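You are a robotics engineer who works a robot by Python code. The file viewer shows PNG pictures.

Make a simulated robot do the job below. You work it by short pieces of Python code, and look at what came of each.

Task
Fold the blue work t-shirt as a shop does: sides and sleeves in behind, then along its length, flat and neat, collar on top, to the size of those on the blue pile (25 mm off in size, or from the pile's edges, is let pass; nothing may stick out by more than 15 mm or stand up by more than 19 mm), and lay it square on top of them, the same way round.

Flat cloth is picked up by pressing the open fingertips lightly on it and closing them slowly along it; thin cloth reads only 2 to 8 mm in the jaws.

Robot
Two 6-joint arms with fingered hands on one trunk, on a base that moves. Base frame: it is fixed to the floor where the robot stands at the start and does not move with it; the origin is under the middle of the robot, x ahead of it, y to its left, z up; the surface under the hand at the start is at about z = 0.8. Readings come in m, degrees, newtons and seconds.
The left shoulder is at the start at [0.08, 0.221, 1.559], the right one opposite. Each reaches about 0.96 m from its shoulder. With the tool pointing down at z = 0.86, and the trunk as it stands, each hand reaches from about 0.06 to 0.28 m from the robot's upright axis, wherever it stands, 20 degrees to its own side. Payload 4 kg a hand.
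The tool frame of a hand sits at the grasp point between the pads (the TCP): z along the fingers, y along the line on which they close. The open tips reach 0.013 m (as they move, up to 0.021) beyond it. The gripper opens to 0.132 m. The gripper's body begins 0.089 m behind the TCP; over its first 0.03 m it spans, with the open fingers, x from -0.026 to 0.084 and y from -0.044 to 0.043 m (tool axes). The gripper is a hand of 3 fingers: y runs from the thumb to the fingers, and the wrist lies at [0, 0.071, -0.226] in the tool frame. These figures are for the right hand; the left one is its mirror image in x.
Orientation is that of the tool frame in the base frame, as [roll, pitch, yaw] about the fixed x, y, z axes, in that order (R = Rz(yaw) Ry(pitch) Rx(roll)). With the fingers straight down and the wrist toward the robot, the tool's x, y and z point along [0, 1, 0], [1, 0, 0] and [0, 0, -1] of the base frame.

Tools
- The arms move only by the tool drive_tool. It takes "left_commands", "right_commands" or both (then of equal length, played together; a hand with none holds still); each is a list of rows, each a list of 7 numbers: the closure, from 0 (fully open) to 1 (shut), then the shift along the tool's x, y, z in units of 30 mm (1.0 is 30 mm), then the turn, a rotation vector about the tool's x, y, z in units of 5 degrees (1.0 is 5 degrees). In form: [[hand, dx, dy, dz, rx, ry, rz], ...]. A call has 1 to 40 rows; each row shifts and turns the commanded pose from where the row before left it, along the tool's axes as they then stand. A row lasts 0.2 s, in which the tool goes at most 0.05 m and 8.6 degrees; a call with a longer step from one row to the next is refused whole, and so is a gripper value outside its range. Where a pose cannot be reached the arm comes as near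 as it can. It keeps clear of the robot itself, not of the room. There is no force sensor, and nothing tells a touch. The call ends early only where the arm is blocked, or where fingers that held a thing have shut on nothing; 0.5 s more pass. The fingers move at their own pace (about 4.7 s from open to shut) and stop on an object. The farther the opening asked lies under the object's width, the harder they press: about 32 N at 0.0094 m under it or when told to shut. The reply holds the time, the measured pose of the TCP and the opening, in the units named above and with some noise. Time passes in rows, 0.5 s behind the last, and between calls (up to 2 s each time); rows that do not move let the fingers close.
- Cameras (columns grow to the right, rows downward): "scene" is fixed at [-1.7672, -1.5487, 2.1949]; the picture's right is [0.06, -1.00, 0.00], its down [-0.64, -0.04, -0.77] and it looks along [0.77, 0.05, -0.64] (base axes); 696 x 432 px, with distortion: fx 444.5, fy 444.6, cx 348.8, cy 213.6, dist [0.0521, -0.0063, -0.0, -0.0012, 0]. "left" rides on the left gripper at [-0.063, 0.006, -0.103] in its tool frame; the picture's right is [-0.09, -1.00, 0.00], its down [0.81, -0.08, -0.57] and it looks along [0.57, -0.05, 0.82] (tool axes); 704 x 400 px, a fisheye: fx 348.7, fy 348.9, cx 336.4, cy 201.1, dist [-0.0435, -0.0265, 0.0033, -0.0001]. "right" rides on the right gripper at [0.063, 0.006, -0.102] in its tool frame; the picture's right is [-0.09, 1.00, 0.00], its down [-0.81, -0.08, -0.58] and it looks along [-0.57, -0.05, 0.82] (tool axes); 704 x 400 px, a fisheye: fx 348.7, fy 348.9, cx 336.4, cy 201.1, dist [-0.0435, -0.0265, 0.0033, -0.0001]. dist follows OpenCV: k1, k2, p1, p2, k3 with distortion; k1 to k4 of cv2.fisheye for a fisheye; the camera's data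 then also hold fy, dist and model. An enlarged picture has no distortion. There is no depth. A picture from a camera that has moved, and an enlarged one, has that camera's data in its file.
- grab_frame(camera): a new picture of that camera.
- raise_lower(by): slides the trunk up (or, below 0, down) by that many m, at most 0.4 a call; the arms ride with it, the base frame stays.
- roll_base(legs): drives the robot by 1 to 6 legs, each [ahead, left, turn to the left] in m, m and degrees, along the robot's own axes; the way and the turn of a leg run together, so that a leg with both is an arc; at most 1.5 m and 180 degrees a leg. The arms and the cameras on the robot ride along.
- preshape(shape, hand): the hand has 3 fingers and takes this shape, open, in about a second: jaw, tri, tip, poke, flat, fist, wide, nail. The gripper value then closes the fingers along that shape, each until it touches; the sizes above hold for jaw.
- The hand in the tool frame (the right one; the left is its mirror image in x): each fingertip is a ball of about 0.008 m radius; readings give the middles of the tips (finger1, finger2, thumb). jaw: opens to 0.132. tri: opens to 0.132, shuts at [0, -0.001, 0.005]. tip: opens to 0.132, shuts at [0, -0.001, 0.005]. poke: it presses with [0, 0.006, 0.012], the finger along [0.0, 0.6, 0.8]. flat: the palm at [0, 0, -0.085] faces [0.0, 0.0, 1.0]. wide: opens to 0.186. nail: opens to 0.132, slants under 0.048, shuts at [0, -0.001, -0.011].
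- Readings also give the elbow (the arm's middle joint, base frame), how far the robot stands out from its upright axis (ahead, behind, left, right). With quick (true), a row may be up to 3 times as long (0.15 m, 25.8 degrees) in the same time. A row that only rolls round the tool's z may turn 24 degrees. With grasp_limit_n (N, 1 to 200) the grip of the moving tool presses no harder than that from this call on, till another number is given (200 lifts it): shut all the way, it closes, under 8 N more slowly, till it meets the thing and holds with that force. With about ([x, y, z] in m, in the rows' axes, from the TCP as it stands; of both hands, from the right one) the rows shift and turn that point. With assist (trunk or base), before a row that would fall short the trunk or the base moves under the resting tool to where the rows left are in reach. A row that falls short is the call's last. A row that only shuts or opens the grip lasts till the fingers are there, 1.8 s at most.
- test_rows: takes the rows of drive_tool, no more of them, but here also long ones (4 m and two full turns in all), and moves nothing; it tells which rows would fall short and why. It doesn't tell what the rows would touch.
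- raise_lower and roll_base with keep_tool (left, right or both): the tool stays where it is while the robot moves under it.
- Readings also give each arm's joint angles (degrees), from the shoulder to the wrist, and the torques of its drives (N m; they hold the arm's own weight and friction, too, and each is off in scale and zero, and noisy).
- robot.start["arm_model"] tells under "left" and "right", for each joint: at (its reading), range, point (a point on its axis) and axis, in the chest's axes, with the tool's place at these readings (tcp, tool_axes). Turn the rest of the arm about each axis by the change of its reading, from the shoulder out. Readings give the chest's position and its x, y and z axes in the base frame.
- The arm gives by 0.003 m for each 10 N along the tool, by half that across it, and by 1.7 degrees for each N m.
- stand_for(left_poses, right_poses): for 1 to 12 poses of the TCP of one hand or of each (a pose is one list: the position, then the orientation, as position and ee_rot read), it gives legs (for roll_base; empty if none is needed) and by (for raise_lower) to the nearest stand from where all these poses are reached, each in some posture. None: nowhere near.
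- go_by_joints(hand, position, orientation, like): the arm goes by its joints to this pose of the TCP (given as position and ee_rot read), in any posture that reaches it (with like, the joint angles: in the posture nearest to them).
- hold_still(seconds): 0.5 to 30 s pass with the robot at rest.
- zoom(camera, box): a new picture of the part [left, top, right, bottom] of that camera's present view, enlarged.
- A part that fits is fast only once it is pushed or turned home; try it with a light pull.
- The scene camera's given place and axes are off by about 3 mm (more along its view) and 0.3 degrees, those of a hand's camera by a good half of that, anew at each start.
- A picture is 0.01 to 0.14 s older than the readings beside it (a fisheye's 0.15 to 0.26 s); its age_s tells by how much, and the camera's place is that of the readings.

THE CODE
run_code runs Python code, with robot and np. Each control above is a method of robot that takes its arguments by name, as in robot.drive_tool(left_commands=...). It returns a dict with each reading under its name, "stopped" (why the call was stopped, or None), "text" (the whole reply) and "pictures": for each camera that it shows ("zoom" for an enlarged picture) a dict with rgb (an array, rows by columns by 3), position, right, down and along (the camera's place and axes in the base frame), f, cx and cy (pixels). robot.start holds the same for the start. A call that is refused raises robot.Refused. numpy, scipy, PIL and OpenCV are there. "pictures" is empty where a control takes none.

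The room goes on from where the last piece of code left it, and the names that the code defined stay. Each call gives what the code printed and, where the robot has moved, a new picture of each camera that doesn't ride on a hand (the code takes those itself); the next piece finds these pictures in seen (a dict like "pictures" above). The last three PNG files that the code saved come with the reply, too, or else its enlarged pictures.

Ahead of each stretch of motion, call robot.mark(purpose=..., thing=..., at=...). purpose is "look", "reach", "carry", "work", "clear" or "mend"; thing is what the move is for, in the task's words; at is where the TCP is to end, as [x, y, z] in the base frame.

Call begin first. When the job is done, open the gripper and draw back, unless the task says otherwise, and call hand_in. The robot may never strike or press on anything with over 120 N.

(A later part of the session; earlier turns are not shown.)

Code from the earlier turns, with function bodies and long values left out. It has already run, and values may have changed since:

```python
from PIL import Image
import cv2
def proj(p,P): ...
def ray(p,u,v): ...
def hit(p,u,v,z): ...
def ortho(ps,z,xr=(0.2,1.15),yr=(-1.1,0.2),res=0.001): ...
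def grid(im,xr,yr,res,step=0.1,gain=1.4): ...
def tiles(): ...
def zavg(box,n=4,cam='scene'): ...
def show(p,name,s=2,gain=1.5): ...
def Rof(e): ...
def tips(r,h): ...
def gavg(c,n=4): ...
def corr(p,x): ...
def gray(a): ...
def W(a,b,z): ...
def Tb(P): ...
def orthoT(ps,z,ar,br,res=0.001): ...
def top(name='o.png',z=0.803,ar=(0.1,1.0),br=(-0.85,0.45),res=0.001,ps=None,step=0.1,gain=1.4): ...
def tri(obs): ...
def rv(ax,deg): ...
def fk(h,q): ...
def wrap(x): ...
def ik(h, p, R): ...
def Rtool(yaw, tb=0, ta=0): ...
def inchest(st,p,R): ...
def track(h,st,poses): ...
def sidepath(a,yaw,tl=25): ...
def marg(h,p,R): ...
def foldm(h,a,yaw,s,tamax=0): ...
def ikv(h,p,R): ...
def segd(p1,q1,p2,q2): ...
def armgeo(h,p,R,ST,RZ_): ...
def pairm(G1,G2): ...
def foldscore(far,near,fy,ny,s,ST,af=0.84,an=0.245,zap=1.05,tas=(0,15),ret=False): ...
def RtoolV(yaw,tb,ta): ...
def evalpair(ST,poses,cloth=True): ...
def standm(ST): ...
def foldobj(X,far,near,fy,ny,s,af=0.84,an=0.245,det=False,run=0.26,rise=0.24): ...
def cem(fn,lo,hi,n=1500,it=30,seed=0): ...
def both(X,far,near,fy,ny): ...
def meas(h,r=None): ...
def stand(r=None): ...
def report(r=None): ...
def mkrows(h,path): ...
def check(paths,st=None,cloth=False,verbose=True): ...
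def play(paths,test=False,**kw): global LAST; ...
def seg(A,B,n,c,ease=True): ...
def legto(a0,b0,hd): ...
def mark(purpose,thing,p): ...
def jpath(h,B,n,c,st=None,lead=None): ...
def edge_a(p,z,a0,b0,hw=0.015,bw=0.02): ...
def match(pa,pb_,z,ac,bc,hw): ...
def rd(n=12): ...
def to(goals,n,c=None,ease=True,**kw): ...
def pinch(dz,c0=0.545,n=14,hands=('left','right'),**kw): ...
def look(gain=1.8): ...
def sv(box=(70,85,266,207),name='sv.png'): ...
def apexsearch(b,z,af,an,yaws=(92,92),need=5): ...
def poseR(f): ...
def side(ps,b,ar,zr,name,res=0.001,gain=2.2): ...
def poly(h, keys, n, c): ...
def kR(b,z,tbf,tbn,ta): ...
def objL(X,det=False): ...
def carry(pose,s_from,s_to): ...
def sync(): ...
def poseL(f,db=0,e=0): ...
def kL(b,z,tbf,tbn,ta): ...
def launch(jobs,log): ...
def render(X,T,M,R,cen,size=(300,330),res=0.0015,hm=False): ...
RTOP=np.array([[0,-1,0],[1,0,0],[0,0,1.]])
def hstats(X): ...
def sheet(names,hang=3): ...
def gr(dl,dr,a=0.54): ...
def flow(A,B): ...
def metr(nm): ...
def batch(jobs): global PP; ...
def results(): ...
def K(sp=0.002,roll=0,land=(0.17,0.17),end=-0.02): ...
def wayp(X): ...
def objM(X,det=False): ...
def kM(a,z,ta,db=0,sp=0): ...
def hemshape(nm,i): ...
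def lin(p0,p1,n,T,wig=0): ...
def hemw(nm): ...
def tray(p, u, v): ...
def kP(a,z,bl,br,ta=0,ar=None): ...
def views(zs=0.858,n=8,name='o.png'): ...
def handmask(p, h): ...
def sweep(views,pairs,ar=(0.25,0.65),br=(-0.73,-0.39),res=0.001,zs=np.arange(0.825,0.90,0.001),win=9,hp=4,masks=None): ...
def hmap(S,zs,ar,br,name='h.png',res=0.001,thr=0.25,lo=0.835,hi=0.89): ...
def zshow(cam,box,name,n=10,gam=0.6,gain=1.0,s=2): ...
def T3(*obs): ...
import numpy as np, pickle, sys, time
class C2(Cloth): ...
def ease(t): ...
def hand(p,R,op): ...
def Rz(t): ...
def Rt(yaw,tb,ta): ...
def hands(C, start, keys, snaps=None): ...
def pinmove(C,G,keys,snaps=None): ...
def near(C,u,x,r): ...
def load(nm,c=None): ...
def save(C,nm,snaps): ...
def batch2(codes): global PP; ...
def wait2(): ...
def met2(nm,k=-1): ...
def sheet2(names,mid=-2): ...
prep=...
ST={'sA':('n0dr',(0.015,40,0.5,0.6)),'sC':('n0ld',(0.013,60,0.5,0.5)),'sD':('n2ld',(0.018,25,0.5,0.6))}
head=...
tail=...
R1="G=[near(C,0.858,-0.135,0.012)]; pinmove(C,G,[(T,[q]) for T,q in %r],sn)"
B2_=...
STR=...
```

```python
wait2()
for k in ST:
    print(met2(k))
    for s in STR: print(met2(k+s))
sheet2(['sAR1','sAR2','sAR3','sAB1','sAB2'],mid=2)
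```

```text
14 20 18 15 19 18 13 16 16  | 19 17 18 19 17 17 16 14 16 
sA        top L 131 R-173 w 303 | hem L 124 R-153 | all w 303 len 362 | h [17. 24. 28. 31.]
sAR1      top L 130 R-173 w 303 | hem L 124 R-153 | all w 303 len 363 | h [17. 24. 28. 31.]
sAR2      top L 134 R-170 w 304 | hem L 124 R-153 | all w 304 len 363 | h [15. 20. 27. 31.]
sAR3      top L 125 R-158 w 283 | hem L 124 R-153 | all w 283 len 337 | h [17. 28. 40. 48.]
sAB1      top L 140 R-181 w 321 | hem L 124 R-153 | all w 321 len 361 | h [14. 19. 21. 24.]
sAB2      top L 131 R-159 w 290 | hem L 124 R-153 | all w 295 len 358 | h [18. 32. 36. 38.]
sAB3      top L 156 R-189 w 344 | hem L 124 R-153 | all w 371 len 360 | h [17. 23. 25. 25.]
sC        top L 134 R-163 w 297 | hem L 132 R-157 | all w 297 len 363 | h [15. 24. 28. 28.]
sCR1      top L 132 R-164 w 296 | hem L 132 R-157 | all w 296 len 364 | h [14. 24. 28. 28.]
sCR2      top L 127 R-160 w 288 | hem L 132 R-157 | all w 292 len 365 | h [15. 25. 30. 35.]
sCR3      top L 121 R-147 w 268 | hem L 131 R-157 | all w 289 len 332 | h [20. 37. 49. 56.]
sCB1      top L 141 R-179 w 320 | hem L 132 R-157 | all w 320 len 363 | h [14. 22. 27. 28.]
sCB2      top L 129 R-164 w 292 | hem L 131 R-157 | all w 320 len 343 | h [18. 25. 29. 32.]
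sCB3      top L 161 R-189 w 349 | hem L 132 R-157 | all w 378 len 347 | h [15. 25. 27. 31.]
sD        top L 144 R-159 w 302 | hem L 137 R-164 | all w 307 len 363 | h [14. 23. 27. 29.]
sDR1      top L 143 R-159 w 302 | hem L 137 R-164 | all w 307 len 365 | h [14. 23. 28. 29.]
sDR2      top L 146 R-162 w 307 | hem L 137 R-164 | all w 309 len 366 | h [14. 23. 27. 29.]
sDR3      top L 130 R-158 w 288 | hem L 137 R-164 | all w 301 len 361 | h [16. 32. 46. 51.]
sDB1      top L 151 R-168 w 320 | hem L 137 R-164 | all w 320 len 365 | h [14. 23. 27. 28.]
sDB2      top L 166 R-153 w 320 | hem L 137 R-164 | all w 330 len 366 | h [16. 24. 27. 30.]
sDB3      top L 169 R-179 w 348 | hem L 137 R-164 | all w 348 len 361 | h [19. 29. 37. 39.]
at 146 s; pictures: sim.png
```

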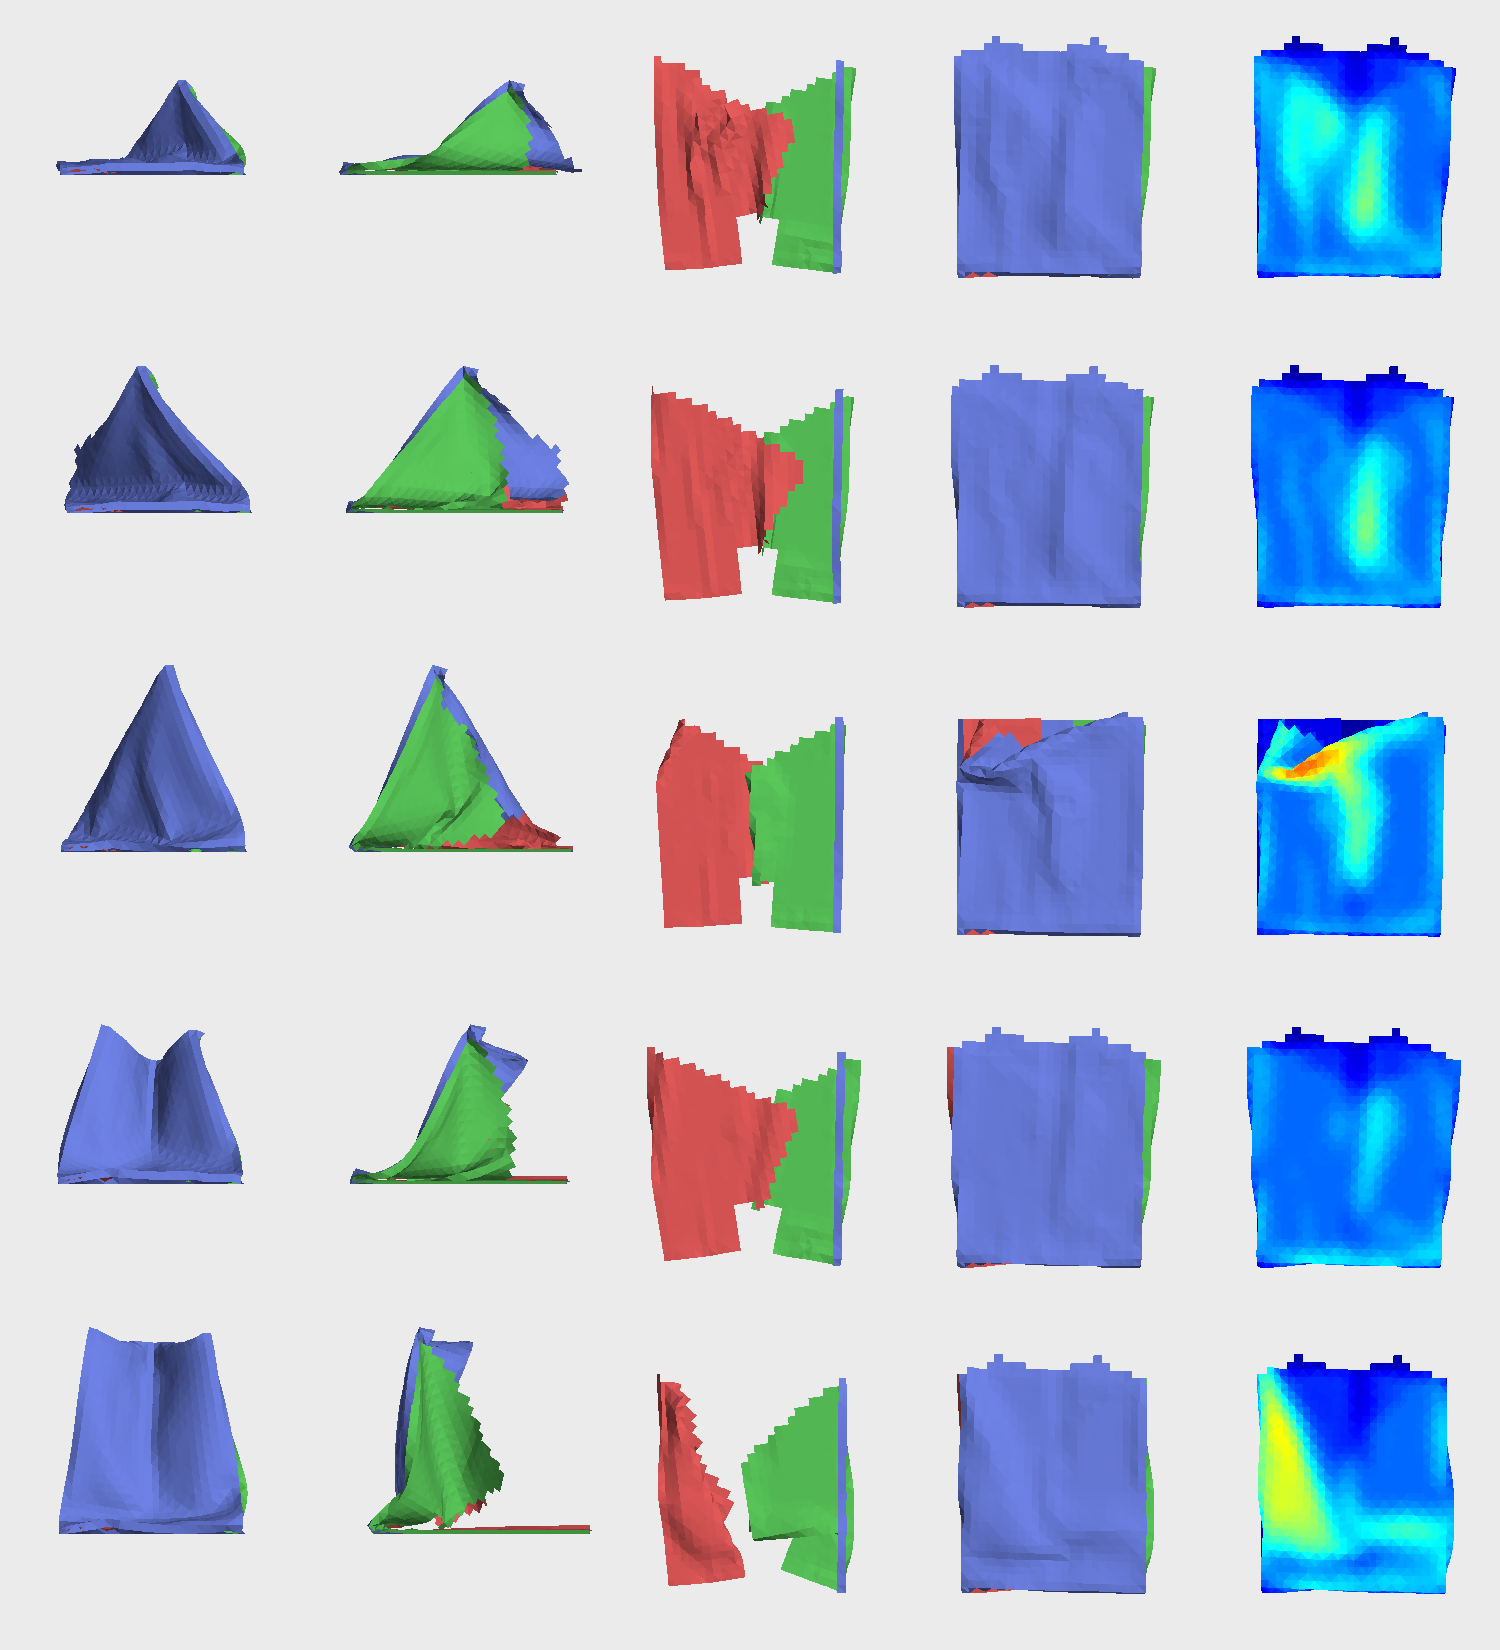

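```python
M1='''
G=[near(C,0.858,0.11,0.012)]; g2=near(C,0.722,-0.36,0.014); x0=C.X[G[0]].copy(); S0=x0.mean(0); print(C.X[g2].mean(0).round(3),S0.round(3),round(float(a0),3))
lift=%r; drag=%r; end=%r
pinmove(C,G,[(0.5,[[lift[0]*0.3,lift[1]*0.3,lift[2]*0.7]]),(0.5,[lift])],sn)
pinmove(C,G+[g2],[(0.7,[[0,0,0],[drag[0],drag[1],0]]),(0.1,[[0,0,0],[drag[0],drag[1],0]])],sn)
d=S0-C.X[G[0]].mean(0)+end
pinmove(C,G,[(0.5,[list(d*[0.6,0.6,0.3])]),(0.6,[list(d)])],sn)
'''
STR={'M1':M1%([-0.10,-0.17,0.12],[-0.035,0.045],[0,0,0.004]),
     'M2':M1%([-0.10,-0.17,0.12],[-0.05,0.02],[0,0,0.004]),
     'M3':M1%([-0.07,-0.13,0.12],[-0.02,0.03],[0,0,0.004]),
     'M4':M1%([-0.10,-0.17,0.12],[0,0],[0,0,0.004])}
batch2([head%k+STR[s]+tail%(k+s) for k in ST for s in STR]); wait2()
for k in ST:
    print(met2(k))
    for s in STR: print(met2(k+s))
def sheet3(names,idx):
    rows=[]
    for nm in names:
        D=pickle.load(open(nm+'.pkl','rb')); T,M,Sn=D['T'],D['M'],D['snaps']; Xf=Sn[-1]; up=M[T].mean(1)[:,0]>0.54; fl=np.abs(M[T].mean(1)[:,1])>0.14; cf=Xf.mean(0)
        rows.append(np.hstack([render(Sn[i],T,M,RTOP,cf) for i in idx]+[render(Xf,T[fl&up],M,RTOP,cf),render(Xf,T,M,RTOP,cf),render(Xf,T,M,RTOP,cf,hm=True)]))
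    Image.fromarray(np.vstack(rows)).save('sim.png')
sheet3(['sAM1','sAM2','sCM1','sDM1','sDM3'],[2,4])
```

```text
[ 0.646 -0.011  0.006] [0.763 0.102 0.014] 0.438 19 [ 0.646 -0.011  0.006] [0.763 0.102 0.014] 0.438 19 [0.545 0.003 0.007] [0.654 0.105 0.013] 0.328 19 [0.545 0.003 0.007] [0.654 0.105 0.013] 0.328 18 [ 0.56  -0.057  0.006] [0.652 0.111 0.013] 0.328 17 [ 0.56  -0.057  0.006] [0.652 0.111 0.013] 0.328 19  | [ 0.646 -0.011  0.006] [0.763 0.102 0.014] 0.438 19 [ 0.646 -0.011  0.006] [0.763 0.102 0.014] 0.438 18 [0.545 0.003 0.007] [0.654 0.105 0.013] 0.328 19 [0.545 0.003 0.007] [0.654 0.105 0.013] 0.328 18 [ 0.56  -0.057  0.006] [0.652 0.111 0.013] 0.328 17 [ 0.56  -0.057  0.006] [0.652 0.111 0.013] 0.328 20 
sA        top L 131 R-173 w 303 | hem L 124 R-153 | all w 303 len 362 | h [17. 24. 28. 31.]
sAM1      top L 135 R-174 w 309 | hem L 124 R-153 | all w 309 len 362 | h [15. 21. 23. 24.]
sAM2      top L 133 R-176 w 309 | hem L 124 R-153 | all w 309 len 361 | h [15. 24. 28. 31.]
sAM3      top L 137 R-177 w 315 | hem L 124 R-153 | all w 315 len 362 | h [15. 21. 26. 27.]
sAM4      top L 141 R-176 w 316 | hem L 124 R-153 | all w 316 len 362 | h [15. 21. 28. 31.]
sC        top L 134 R-163 w 297 | hem L 132 R-157 | all w 297 len 363 | h [15. 24. 28. 28.]
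sCM1      top L 131 R-165 w 296 | hem L 132 R-157 | all w 297 len 363 | h [15. 23. 28. 30.]
sCM2      top L 125 R-173 w 298 | hem L 132 R-157 | all w 304 len 365 | h [14. 24. 27. 29.]
sCM3      top L 128 R-172 w 300 | hem L 132 R-157 | all w 303 len 364 | h [14. 22. 28. 28.]
sCM4      top L 117 R-169 w 286 | hem L 131 R-157 | all w 301 len 362 | h [15. 26. 34. 43.]
sD        top L 144 R-159 w 302 | hem L 137 R-164 | all w 307 len 363 | h [14. 23. 27. 29.]
sDM1      top L 153 R-156 w 309 | hem L 137 R-164 | all w 317 len 363 | h [15. 25. 29. 32.]
sDM2      top L 146 R-161 w 307 | hem L 137 R-164 | all w 310 len 364 | h [14. 24. 28. 30.]
sDM3      top L 145 R-159 w 303 | hem L 137 R-164 | all w 309 len 364 | h [14. 23. 28. 30.]
sDM4      top L 149 R-159 w 308 | hem L 137 R-164 | all w 313 len 364 | h [15. 24. 28. 31.]
at 146 s; pictures: sim.png
```

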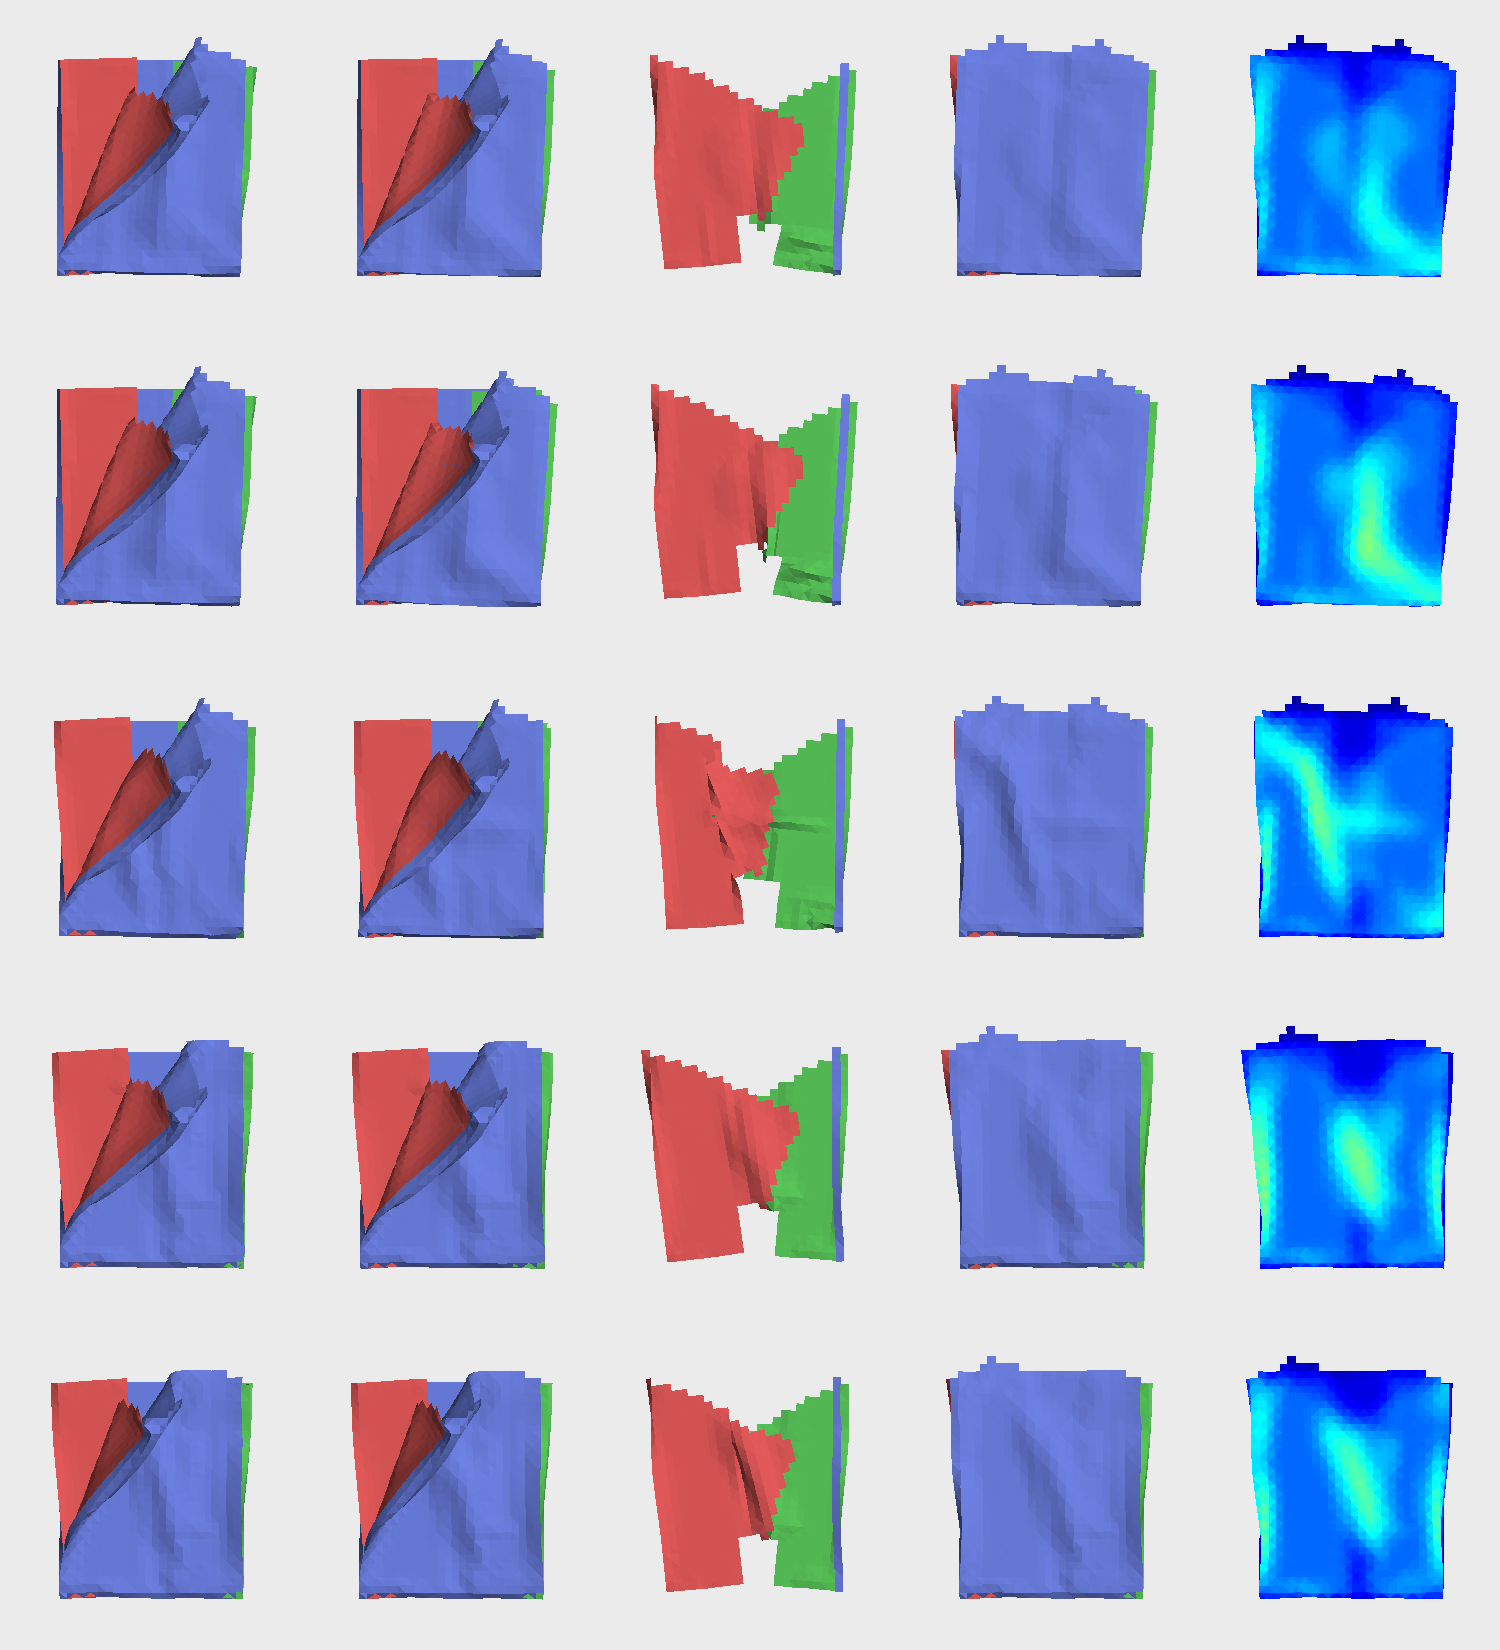

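```python
TK='''
ae=a0+%(a).3f; zs=0.0
def H(bf,zf,op,tb=0):
    # pose from the inner fingertips' middle (b rel. to the edge, z), opening, lean
    R=Rt(90,tb,0); p=np.array([ae,br+bf,zf])-R@np.array([0,op/2+0.008,0.0045]); return [[p[0],p[1],p[2],90,tb,0,op]]
hands(C,H(%(b0).3f,0.06,%(o0).3f),%(keys)s,sn)
'''
def tk(a,b0,o0,keys): return TK%dict(a=a,b0=b0,o0=o0,keys=keys)
STR={
'T1':tk(0.285,0.065,0.066,"[(0.3,H(0.065,0.021,0.066,2)),(0.9,H(0.052,0.021,0.012,2)),(0.3,H(0.054,0.034,0.03,0)),(0.3,H(0.042,0.034,0.04,0)),(0.4,H(0.032,0.024,0.04,0)),(0.15,H(0.032,0.024,0.04,0)),(0.3,H(0.032,0.06,0.04,0))]"),
'T2':tk(0.285,0.065,0.066,"[(0.3,H(0.065,0.021,0.066,2)),(0.9,H(0.052,0.021,0.012,2)),(0.5,H(0.042,0.038,0.012,48)),(0.5,H(0.04,0.024,0.04,5)),(0.3,H(0.033,0.024,0.04,0)),(0.15,H(0.033,0.024,0.04,0)),(0.3,H(0.033,0.06,0.04,0))]"),
'T3':tk(0.285,0.085,0.086,"[(0.3,H(0.085,0.021,0.086,2)),(1.0,H(0.068,0.021,0.012,2)),(0.3,H(0.07,0.038,0.03,0)),(0.3,H(0.052,0.038,0.045,0)),(0.4,H(0.04,0.024,0.05,0)),(0.15,H(0.04,0.024,0.05,0)),(0.3,H(0.04,0.06,0.05,0))]"),
}
batch2([head%k+STR[s]+tail%(k+s) for k in ST for s in STR]); wait2()
for k in ST:
    print(met2(k))
    for s in STR: print(met2(k+s))
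def xsec(names,da=0.285,idx=None,bw=(-0.20,-0.05),sc=1700):
    rows=[]
    for nm in names:
        D=pickle.load(open(nm+'.pkl','rb')); T,M,Sn=D['T'],D['M'],D['snaps']; a=Sn[0][:,0].min()+da; row=[]
        for i in (idx or range(len(Sn))):
            X=Sn[i]; im=np.full((int(0.07*sc),int((bw[1]-bw[0])*sc),3),255,np.uint8); d=X[T][:,:,0]-a
            for t in np.where((d.min(1)<0)&(d.max(1)>0))[0]:
                P=X[T[t]]; e=d[t]; pts=[P[i_]+(P[j]-P[i_])*e[i_]/(e[i_]-e[j]) for i_,j in ((0,1),(1,2),(2,0)) if e[i_]*e[j]<0]
                m=M[T[t]].mean(0); col=(0,150,0) if m[0]<0.54 else ((0,0,220) if abs(m[1])<0.15 else (220,0,0))
                q=[(int((bw[1]-p[1])*sc),int((0.066-p[2])*sc)) for p in pts]; cv2.line(im,q[0],q[1],col,2,cv2.LINE_AA)
            im[:,-1]=0; im[-1]=0; row.append(im)
        rows.append(np.hstack(row))
    w=max(r.shape[1] for r in rows); Image.fromarray(np.vstack([np.pad(r,((0,0),(0,w-r.shape[1]),(0,0))) for r in rows])).save('x.png')
xsec([k+s for k in ST for s in STR],idx=[0,2,3,4,5,6,-1])
```

```text
21 22 25 23 25  | 24 23 24 26 
sA        top L 131 R-173 w 303 | hem L 124 R-153 | all w 303 len 362 | h [17. 24. 28. 31.]
sAT1      top L 129 R-173 w 302 | hem L 124 R-153 | all w 302 len 364 | h [17. 24. 28. 31.]
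sAT2      top L 128 R-175 w 303 | hem L 124 R-153 | all w 303 len 364 | h [17. 24. 28. 31.]
sAT3      top L 131 R-173 w 303 | hem L 124 R-153 | all w 303 len 363 | h [17. 24. 28. 31.]
sC        top L 134 R-163 w 297 | hem L 132 R-157 | all w 297 len 363 | h [15. 24. 28. 28.]
sCT1      top L 130 R-166 w 297 | hem L 132 R-157 | all w 298 len 365 | h [15. 24. 27. 28.]
sCT2      top L 130 R-167 w 297 | hem L 132 R-157 | all w 298 len 365 | h [15. 24. 27. 28.]
sCT3      top L 133 R-163 w 296 | hem L 132 R-157 | all w 296 len 364 | h [15. 24. 28. 28.]
sD        top L 144 R-159 w 302 | hem L 137 R-164 | all w 307 len 363 | h [14. 23. 27. 29.]
sDT1      top L 143 R-157 w 300 | hem L 137 R-164 | all w 307 len 364 | h [14. 23. 27. 29.]
sDT2      top L 144 R-156 w 300 | hem L 137 R-164 | all w 307 len 364 | h [14. 23. 27. 29.]
sDT3      top L 143 R-157 w 300 | hem L 137 R-164 | all w 307 len 364 | h [14. 23. 27. 29.]
Traceback (most recent call last):
  File "code106", line 31, in <module>
    xsec([k+s for k in ST for s in STR],idx=[0,2,3,4,5,6,-1])
    ~~~~^^^^^^^^^^^^^^^^^^^^^^^^^^^^^^^^^^^^^^^^^^^^^^^^^^^^^
  File "code106", line 27, in xsec
    q=[(int((bw[1]-p[1])*sc),int((0.066-p[2])*sc)) for p in pts]; cv2.line(im,q[0],q[1],col,2,cv2.LINE_AA)
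                                                                                   ~^^^
IndexError: list index out of range
at 146 s; pictures: none, as the robot has not moved
```

```python
def xsec(names,da=0.285,idx=None,bw=(-0.20,-0.05),sc=1700):
    rows=[]
    for nm in names:
        D=pickle.load(open(nm+'.pkl','rb')); T,M,Sn=D['T'],D['M'],D['snaps']; a=float(Sn[0][:,0].min())+da+1.3e-7; row=[]
        for i in (idx or range(len(Sn))):
            X=Sn[i].astype(float); im=np.full((int(0.07*sc),int((bw[1]-bw[0])*sc),3),255,np.uint8); d=X[T][:,:,0]-a
            for t in np.where((d.min(1)<0)&(d.max(1)>0))[0]:
                P=X[T[t]]; e=d[t]; pts=[P[i_]+(P[j]-P[i_])*e[i_]/(e[i_]-e[j]) for i_,j in ((0,1),(1,2),(2,0)) if e[i_]*e[j]<0]
                if len(pts)<2: continue
                m=M[T[t]].mean(0); col=(0,150,0) if m[0]<0.54 else ((0,0,220) if abs(m[1])<0.15 else (220,0,0))
                q=[(int((bw[1]-p[1])*sc),int((0.066-p[2])*sc)) for p in pts]; cv2.line(im,q[0],q[1],col,2,cv2.LINE_AA)
            im[:,-1]=0; im[-1]=0; row.append(im)
        rows.append(np.hstack(row))
    w=max(r.shape[1] for r in rows); Image.fromarray(np.vstack([np.pad(r,((0,0),(0,w-r.shape[1]),(0,0))) for r in rows])).save('x.png')
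xsec([k+s for k in ST for s in STR],idx=[0,2,3,4,5,6,-1])
```

```text
at 146 s; pictures: x.png
```

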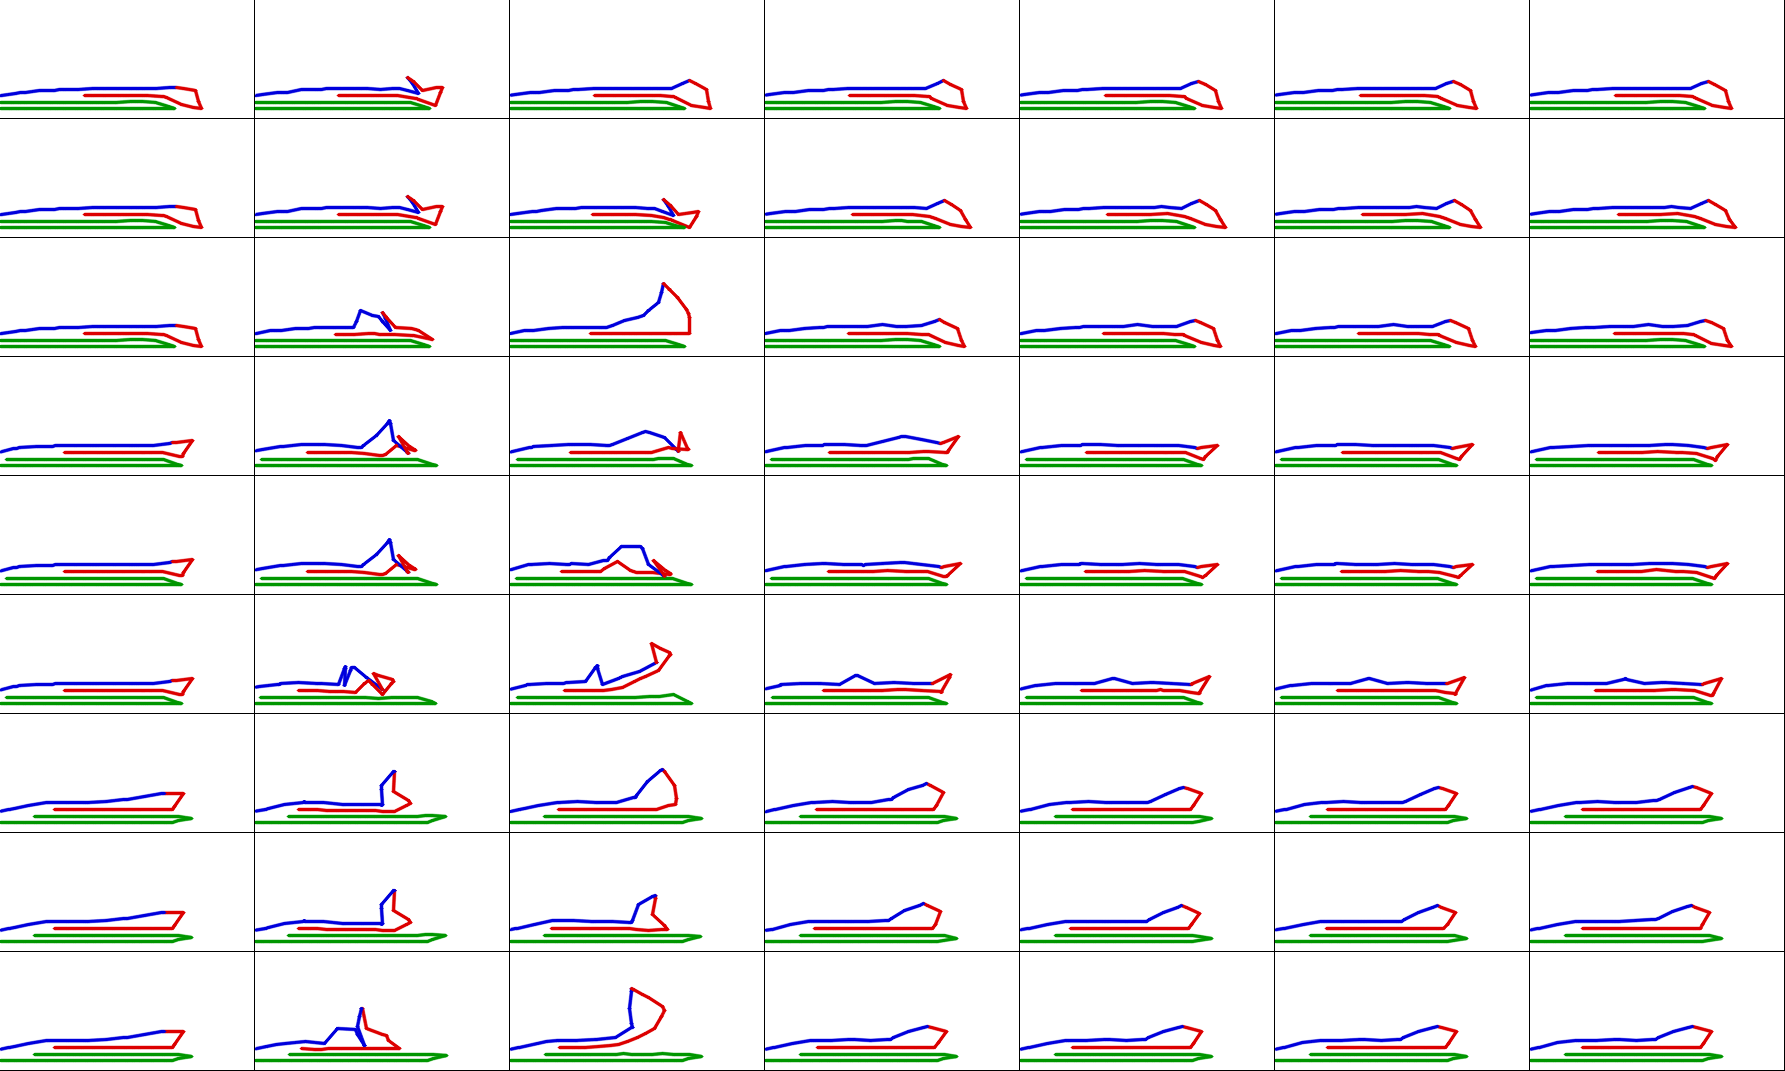

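```python
HH='''
def col(b,r=0.014):
    ah=C.X[(C.M[:,0]<0.215)&(np.abs(C.X[:,1]-b)<0.02),0].min(); return np.where((np.abs(C.X[:,0]-(ah-0.012))<0.011)&(np.abs(C.X[:,1]-b)<r))[0]
G=[col(%r),col(%r)]; pinmove(C,G,[(T,[[q[0],q[1]-q[3],q[2],0,q[4]],[q[0],q[1]+q[3],q[2],0,q[4]]]) for T,q in %r],sn)
'''
K2=[(0.6,[-0.03,0,0.10,0,-30]),(0.6,[-0.17,0,0.22,0,-70]),(0.5,[-0.17,0,0.22,0,-70]),(0.6,[-0.05,0,0.12,0,-30]),(0.6,[0.003,0,0.004,0,0])]
K1=[(0.7,[-0.06,0,0.16,0,-30]),(0.9,[-0.33,0,0.36,0,-80]),(0.8,[-0.33,0,0.36,0,-80]),(0.9,[-0.14,0,0.19,0,-40]),(0.8,[0.003,0,0.004,0,0])]
K3=K2[:2]+[(0.15,[-0.17,0,0.22+0.012*(-1)**i,0,-70]) for i in range(6)]+K2[3:]
STR={'H1':HH%(0.06,-0.07,K1),'H2':HH%(0.06,-0.07,K2),'H3':HH%(0.06,-0.07,K3),'H4':HH%(0.09,-0.11,K1)}
batch2([head%k+STR[s]+tail%(k+s) for k in ST for s in STR]); wait2()
for k in ST:
    print(met2(k))
    for s in STR: print(met2(k+s))
sheet2(['sAH1','sAH2','sCH1','sDH1','sDH4'],mid=3)
```

```text
23 21 23 20 22 19  | 19 24 18 23 18 23 
sA        top L 131 R-173 w 303 | hem L 124 R-153 | all w 303 len 362 | h [17. 24. 28. 31.]
sAH1      top L 130 R-159 w 290 | hem L 127 R-152 | all w 298 len 354 | h [15. 28. 39. 41.]
sAH2      top L 136 R-173 w 309 | hem L 125 R-152 | all w 309 len 358 | h [14. 21. 24. 26.]
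sAH3      top L 132 R-179 w 311 | hem L 127 R-150 | all w 311 len 351 | h [15. 22. 25. 27.]
sAH4      top L 129 R-181 w 311 | hem L 126 R-152 | all w 311 len 349 | h [15. 19. 21. 24.]
sC        top L 134 R-163 w 297 | hem L 132 R-157 | all w 297 len 363 | h [15. 24. 28. 28.]
sCH1      top L 129 R-156 w 285 | hem L 131 R-156 | all w 294 len 355 | h [17. 28. 43. 49.]
sCH2      top L 130 R-173 w 303 | hem L 134 R-155 | all w 306 len 357 | h [15. 23. 27. 28.]
sCH3      top L 130 R-178 w 308 | hem L 132 R-153 | all w 311 len 353 | h [16. 24. 27. 28.]
sCH4      top L 131 R-165 w 296 | hem L 131 R-157 | all w 296 len 350 | h [15. 23. 28. 29.]
sD        top L 144 R-159 w 302 | hem L 137 R-164 | all w 307 len 363 | h [14. 23. 27. 29.]
sDH1      top L 145 R-148 w 293 | hem L 137 R-163 | all w 308 len 351 | h [16. 32. 44. 47.]
sDH2      top L 146 R-160 w 306 | hem L 138 R-163 | all w 309 len 360 | h [15. 23. 26. 27.]
sDH3      top L 146 R-164 w 310 | hem L 140 R-159 | all w 310 len 357 | h [16. 24. 27. 29.]
sDH4      top L 145 R-160 w 305 | hem L 137 R-163 | all w 308 len 351 | h [15. 21. 24. 29.]
at 146 s; pictures: sim.png
```

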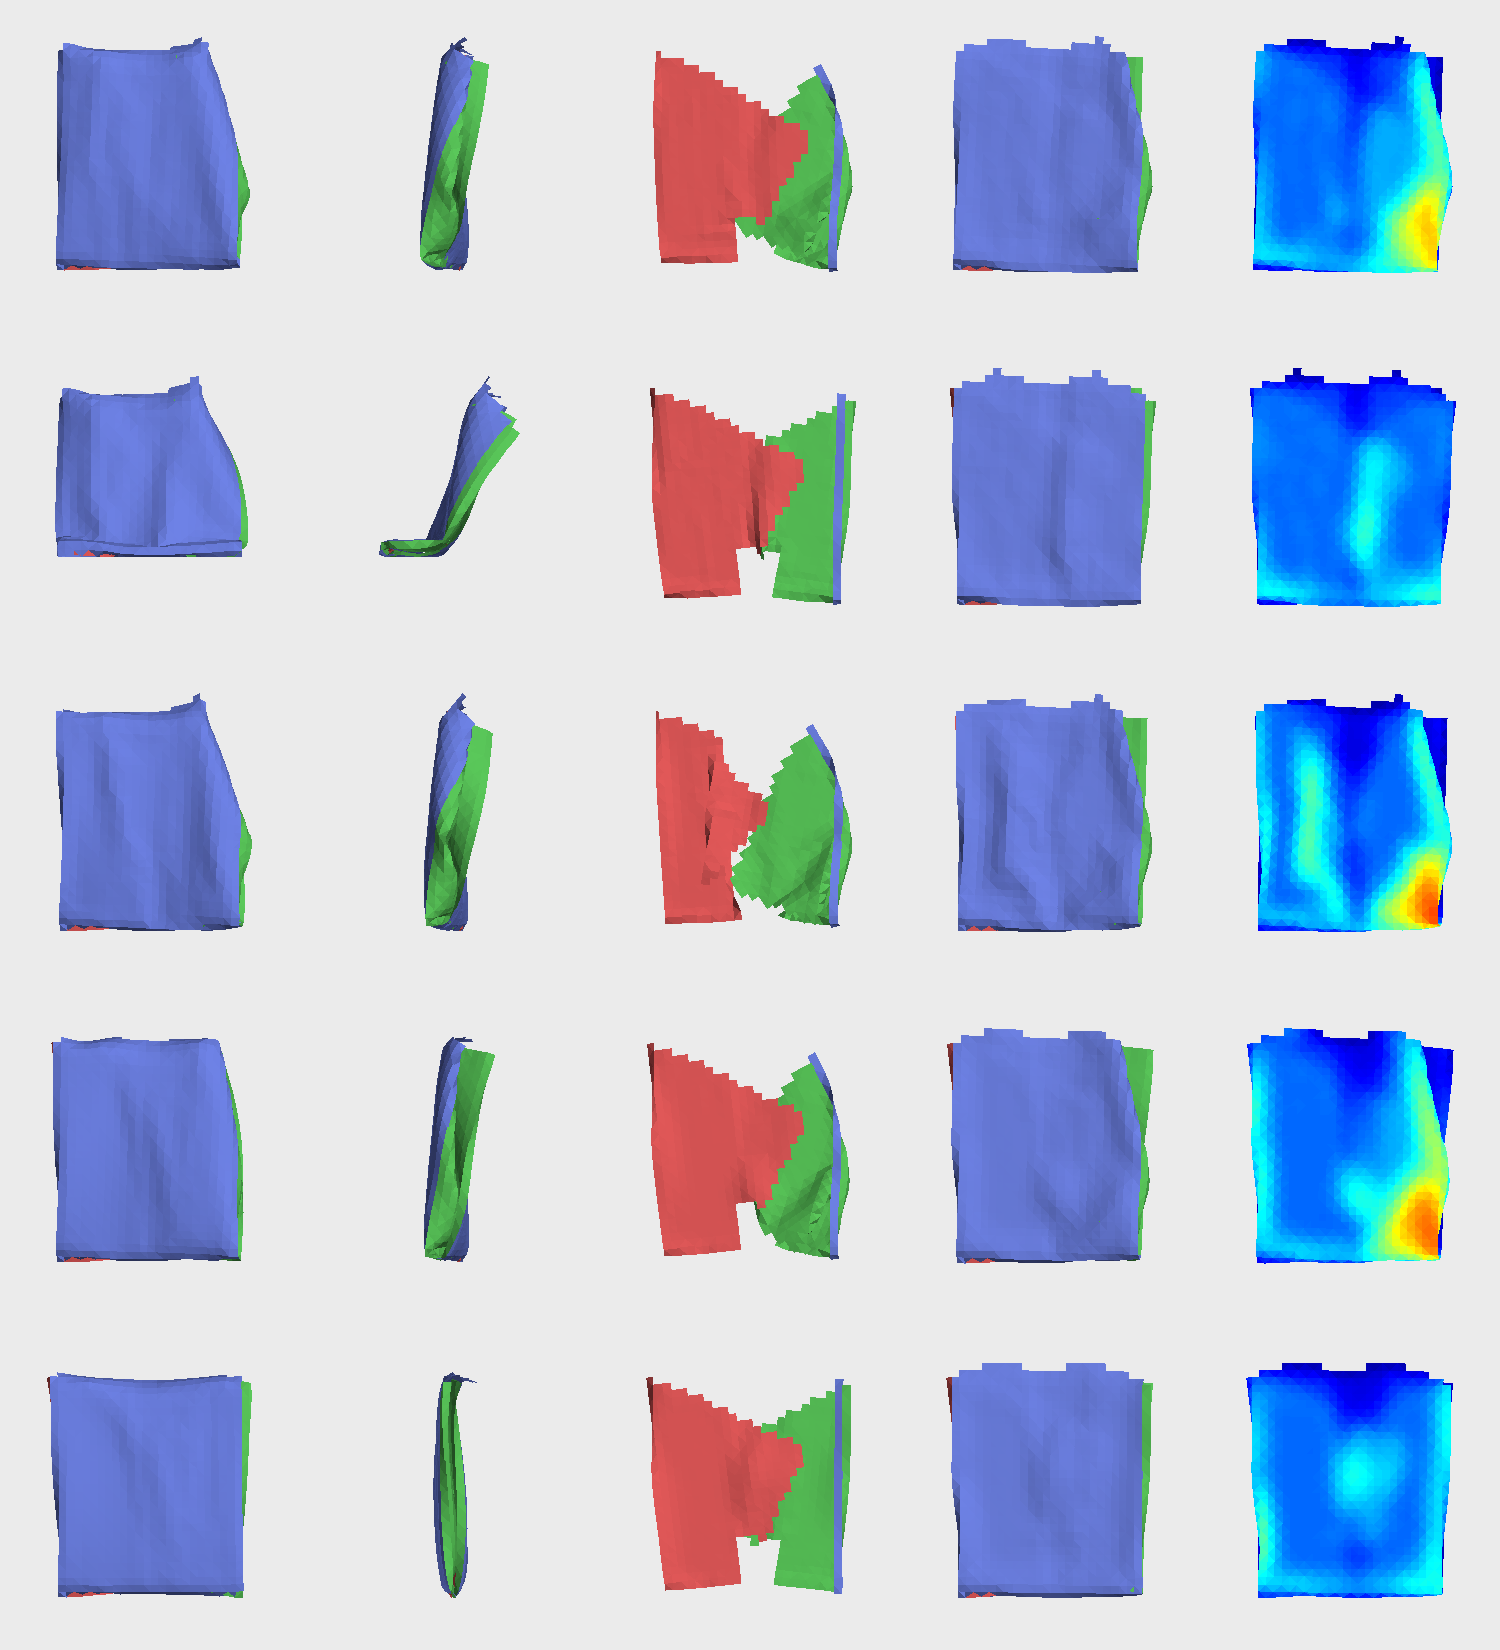

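```python
TW='''
cL=C.X[near(C,0.845,0.105,0.012)].mean(0); gl=np.where(up&(np.abs(C.X[:,0]-cL[0])<0.012)&(np.abs(C.X[:,1]-cL[1])<0.014))[0]
G=[gl,near(C,0.858,%r,0.012)]; pinmove(C,G,%r,sn)
'''
E=[0.002,0,0.005]
def tw(keys,x=-0.135): return TW%(x,keys)
STR={
'W1':tw([(0.7,[[-0.01,0,0.02],[-0.05,0.02,0.16]]),(0.6,[[-0.08,0,0.10],[-0.2,0.10,0.26]]),(0.9,[[-0.02,0,0.03],[-0.07,0.13,0.11]]),(0.7,[E,E])]),
'W2':tw([(0.7,[[-0.02,0,0.04],[-0.05,0.02,0.16]]),(0.6,[[-0.14,0,0.17],[-0.2,0.10,0.26]]),(0.9,[[-0.04,0,0.07],[-0.07,0.12,0.11]]),(0.7,[E,E])]),
'W3':tw([(0.7,[[-0.01,0,0.02],[-0.05,0.02,0.16]]),(0.6,[[-0.06,0,0.08],[-0.16,0.06,0.25]]),(0.5,[[-0.06,0.0,0.08],[-0.16,0.14,0.21]]),(0.7,[[-0.02,0,0.03],[-0.06,0.12,0.09]]),(0.7,[E,E])]),
'W4':tw([(0.7,[[-0.02,0,0.04],[-0.05,0.0,0.16]]),(0.7,[[-0.16,0,0.18],[-0.25,0.05,0.29]]),(0.6,[[-0.14,0,0.15],[-0.22,0.12,0.2]]),(0.7,[[-0.06,0,0.06],[-0.10,0.09,0.09]]),(0.7,[E,E])]),
'W5':tw([(0.7,[[-0.02,0,0.04],[-0.05,0.0,0.16]]),(0.7,[[-0.12,0,0.14],[-0.20,0.04,0.27]]),(0.9,[[-0.04,0,0.06],[-0.08,0.06,0.12]]),(0.7,[E,E])]),
'W6':tw([(0.7,[[-0.05,0,0.15],[-0.05,0.0,0.16]]),(0.7,[[-0.25,0,0.28],[-0.25,0.08,0.28]]),(0.9,[[-0.11,0,0.13],[-0.11,0.08,0.13]]),(0.7,[E,E])]),
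}
S0=['sAH4','sCB1','sDB1']
batch2([head%k+STR[s]+tail%(k+s) for k in S0 for s in STR]); time.sleep(110)
```

```text
at 146 s; pictures: none, as the robot has not moved
```

```python
wait2()
for k in S0:
    print(met2(k))
    for s in STR: print(met2(k+s))
sheet2(['sAH4W1','sAH4W3','sAH4W4','sDB1W1','sDB1W4'],mid=2)
```

```text
20 21 20 18 20 19 18 19 17  | 20 21 18 18 21 18 18 20 16 
sAH4      top L 129 R-181 w 311 | hem L 126 R-152 | all w 311 len 349 | h [15. 19. 21. 24.]
sAH4W1    top L 130 R-166 w 296 | hem L 125 R-152 | all w 296 len 365 | h [15. 26. 34. 38.]
sAH4W2    top L 139 R-191 w 330 | hem L 125 R-152 | all w 330 len 361 | h [15. 20. 24. 27.]
sAH4W3    top L 136 R-173 w 308 | hem L 125 R-152 | all w 308 len 363 | h [15. 21. 29. 34.]
sAH4W4    top L 134 R-163 w 297 | hem L 125 R-152 | all w 302 len 332 | h [18. 33. 36. 40.]
sAH4W5    top L 135 R-219 w 353 | hem L 125 R-152 | all w 353 len 353 | h [14. 20. 24. 31.]
sAH4W6    top L 129 R-161 w 290 | hem L 125 R-152 | all w 295 len 336 | h [20. 38. 51. 54.]
sCB1      top L 141 R-179 w 320 | hem L 132 R-157 | all w 320 len 363 | h [14. 22. 27. 28.]
sCB1W1    top L 137 R-148 w 285 | hem L 132 R-157 | all w 294 len 333 | h [16. 28. 44. 50.]
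sCB1W2    top L 138 R-163 w 300 | hem L 132 R-157 | all w 300 len 331 | h [17. 27. 33. 36.]
sCB1W3    top L 136 R-155 w 292 | hem L 132 R-157 | all w 294 len 331 | h [16. 27. 41. 47.]
sCB1W4    top L 133 R-159 w 292 | hem L 132 R-157 | all w 299 len 332 | h [19. 30. 33. 35.]
sCB1W5    top L 133 R-176 w 308 | hem L 132 R-157 | all w 312 len 334 | h [18. 29. 39. 45.]
sCB1W6    top L 138 R-154 w 292 | hem L 132 R-157 | all w 314 len 332 | h [19. 28. 31. 32.]
sDB1      top L 151 R-168 w 320 | hem L 137 R-164 | all w 320 len 365 | h [14. 23. 27. 28.]
sDB1W1    top L 154 R-167 w 320 | hem L 137 R-164 | all w 320 len 364 | h [15. 24. 29. 32.]
sDB1W2    top L 160 R-153 w 313 | hem L 137 R-164 | all w 324 len 365 | h [15. 23. 26. 28.]
sDB1W3    top L 152 R-167 w 319 | hem L 137 R-164 | all w 319 len 358 | h [16. 24. 28. 30.]
sDB1W4    top L 161 R-164 w 325 | hem L 137 R-165 | all w 326 len 362 | h [14. 31. 50. 53.]
sDB1W5    top L 148 R-185 w 333 | hem L 137 R-164 | all w 333 len 360 | h [16. 26. 31. 34.]
sDB1W6    top L 155 R-146 w 301 | hem L 137 R-163 | all w 318 len 361 | h [18. 29. 42. 46.]
at 146 s; pictures: sim.png
```

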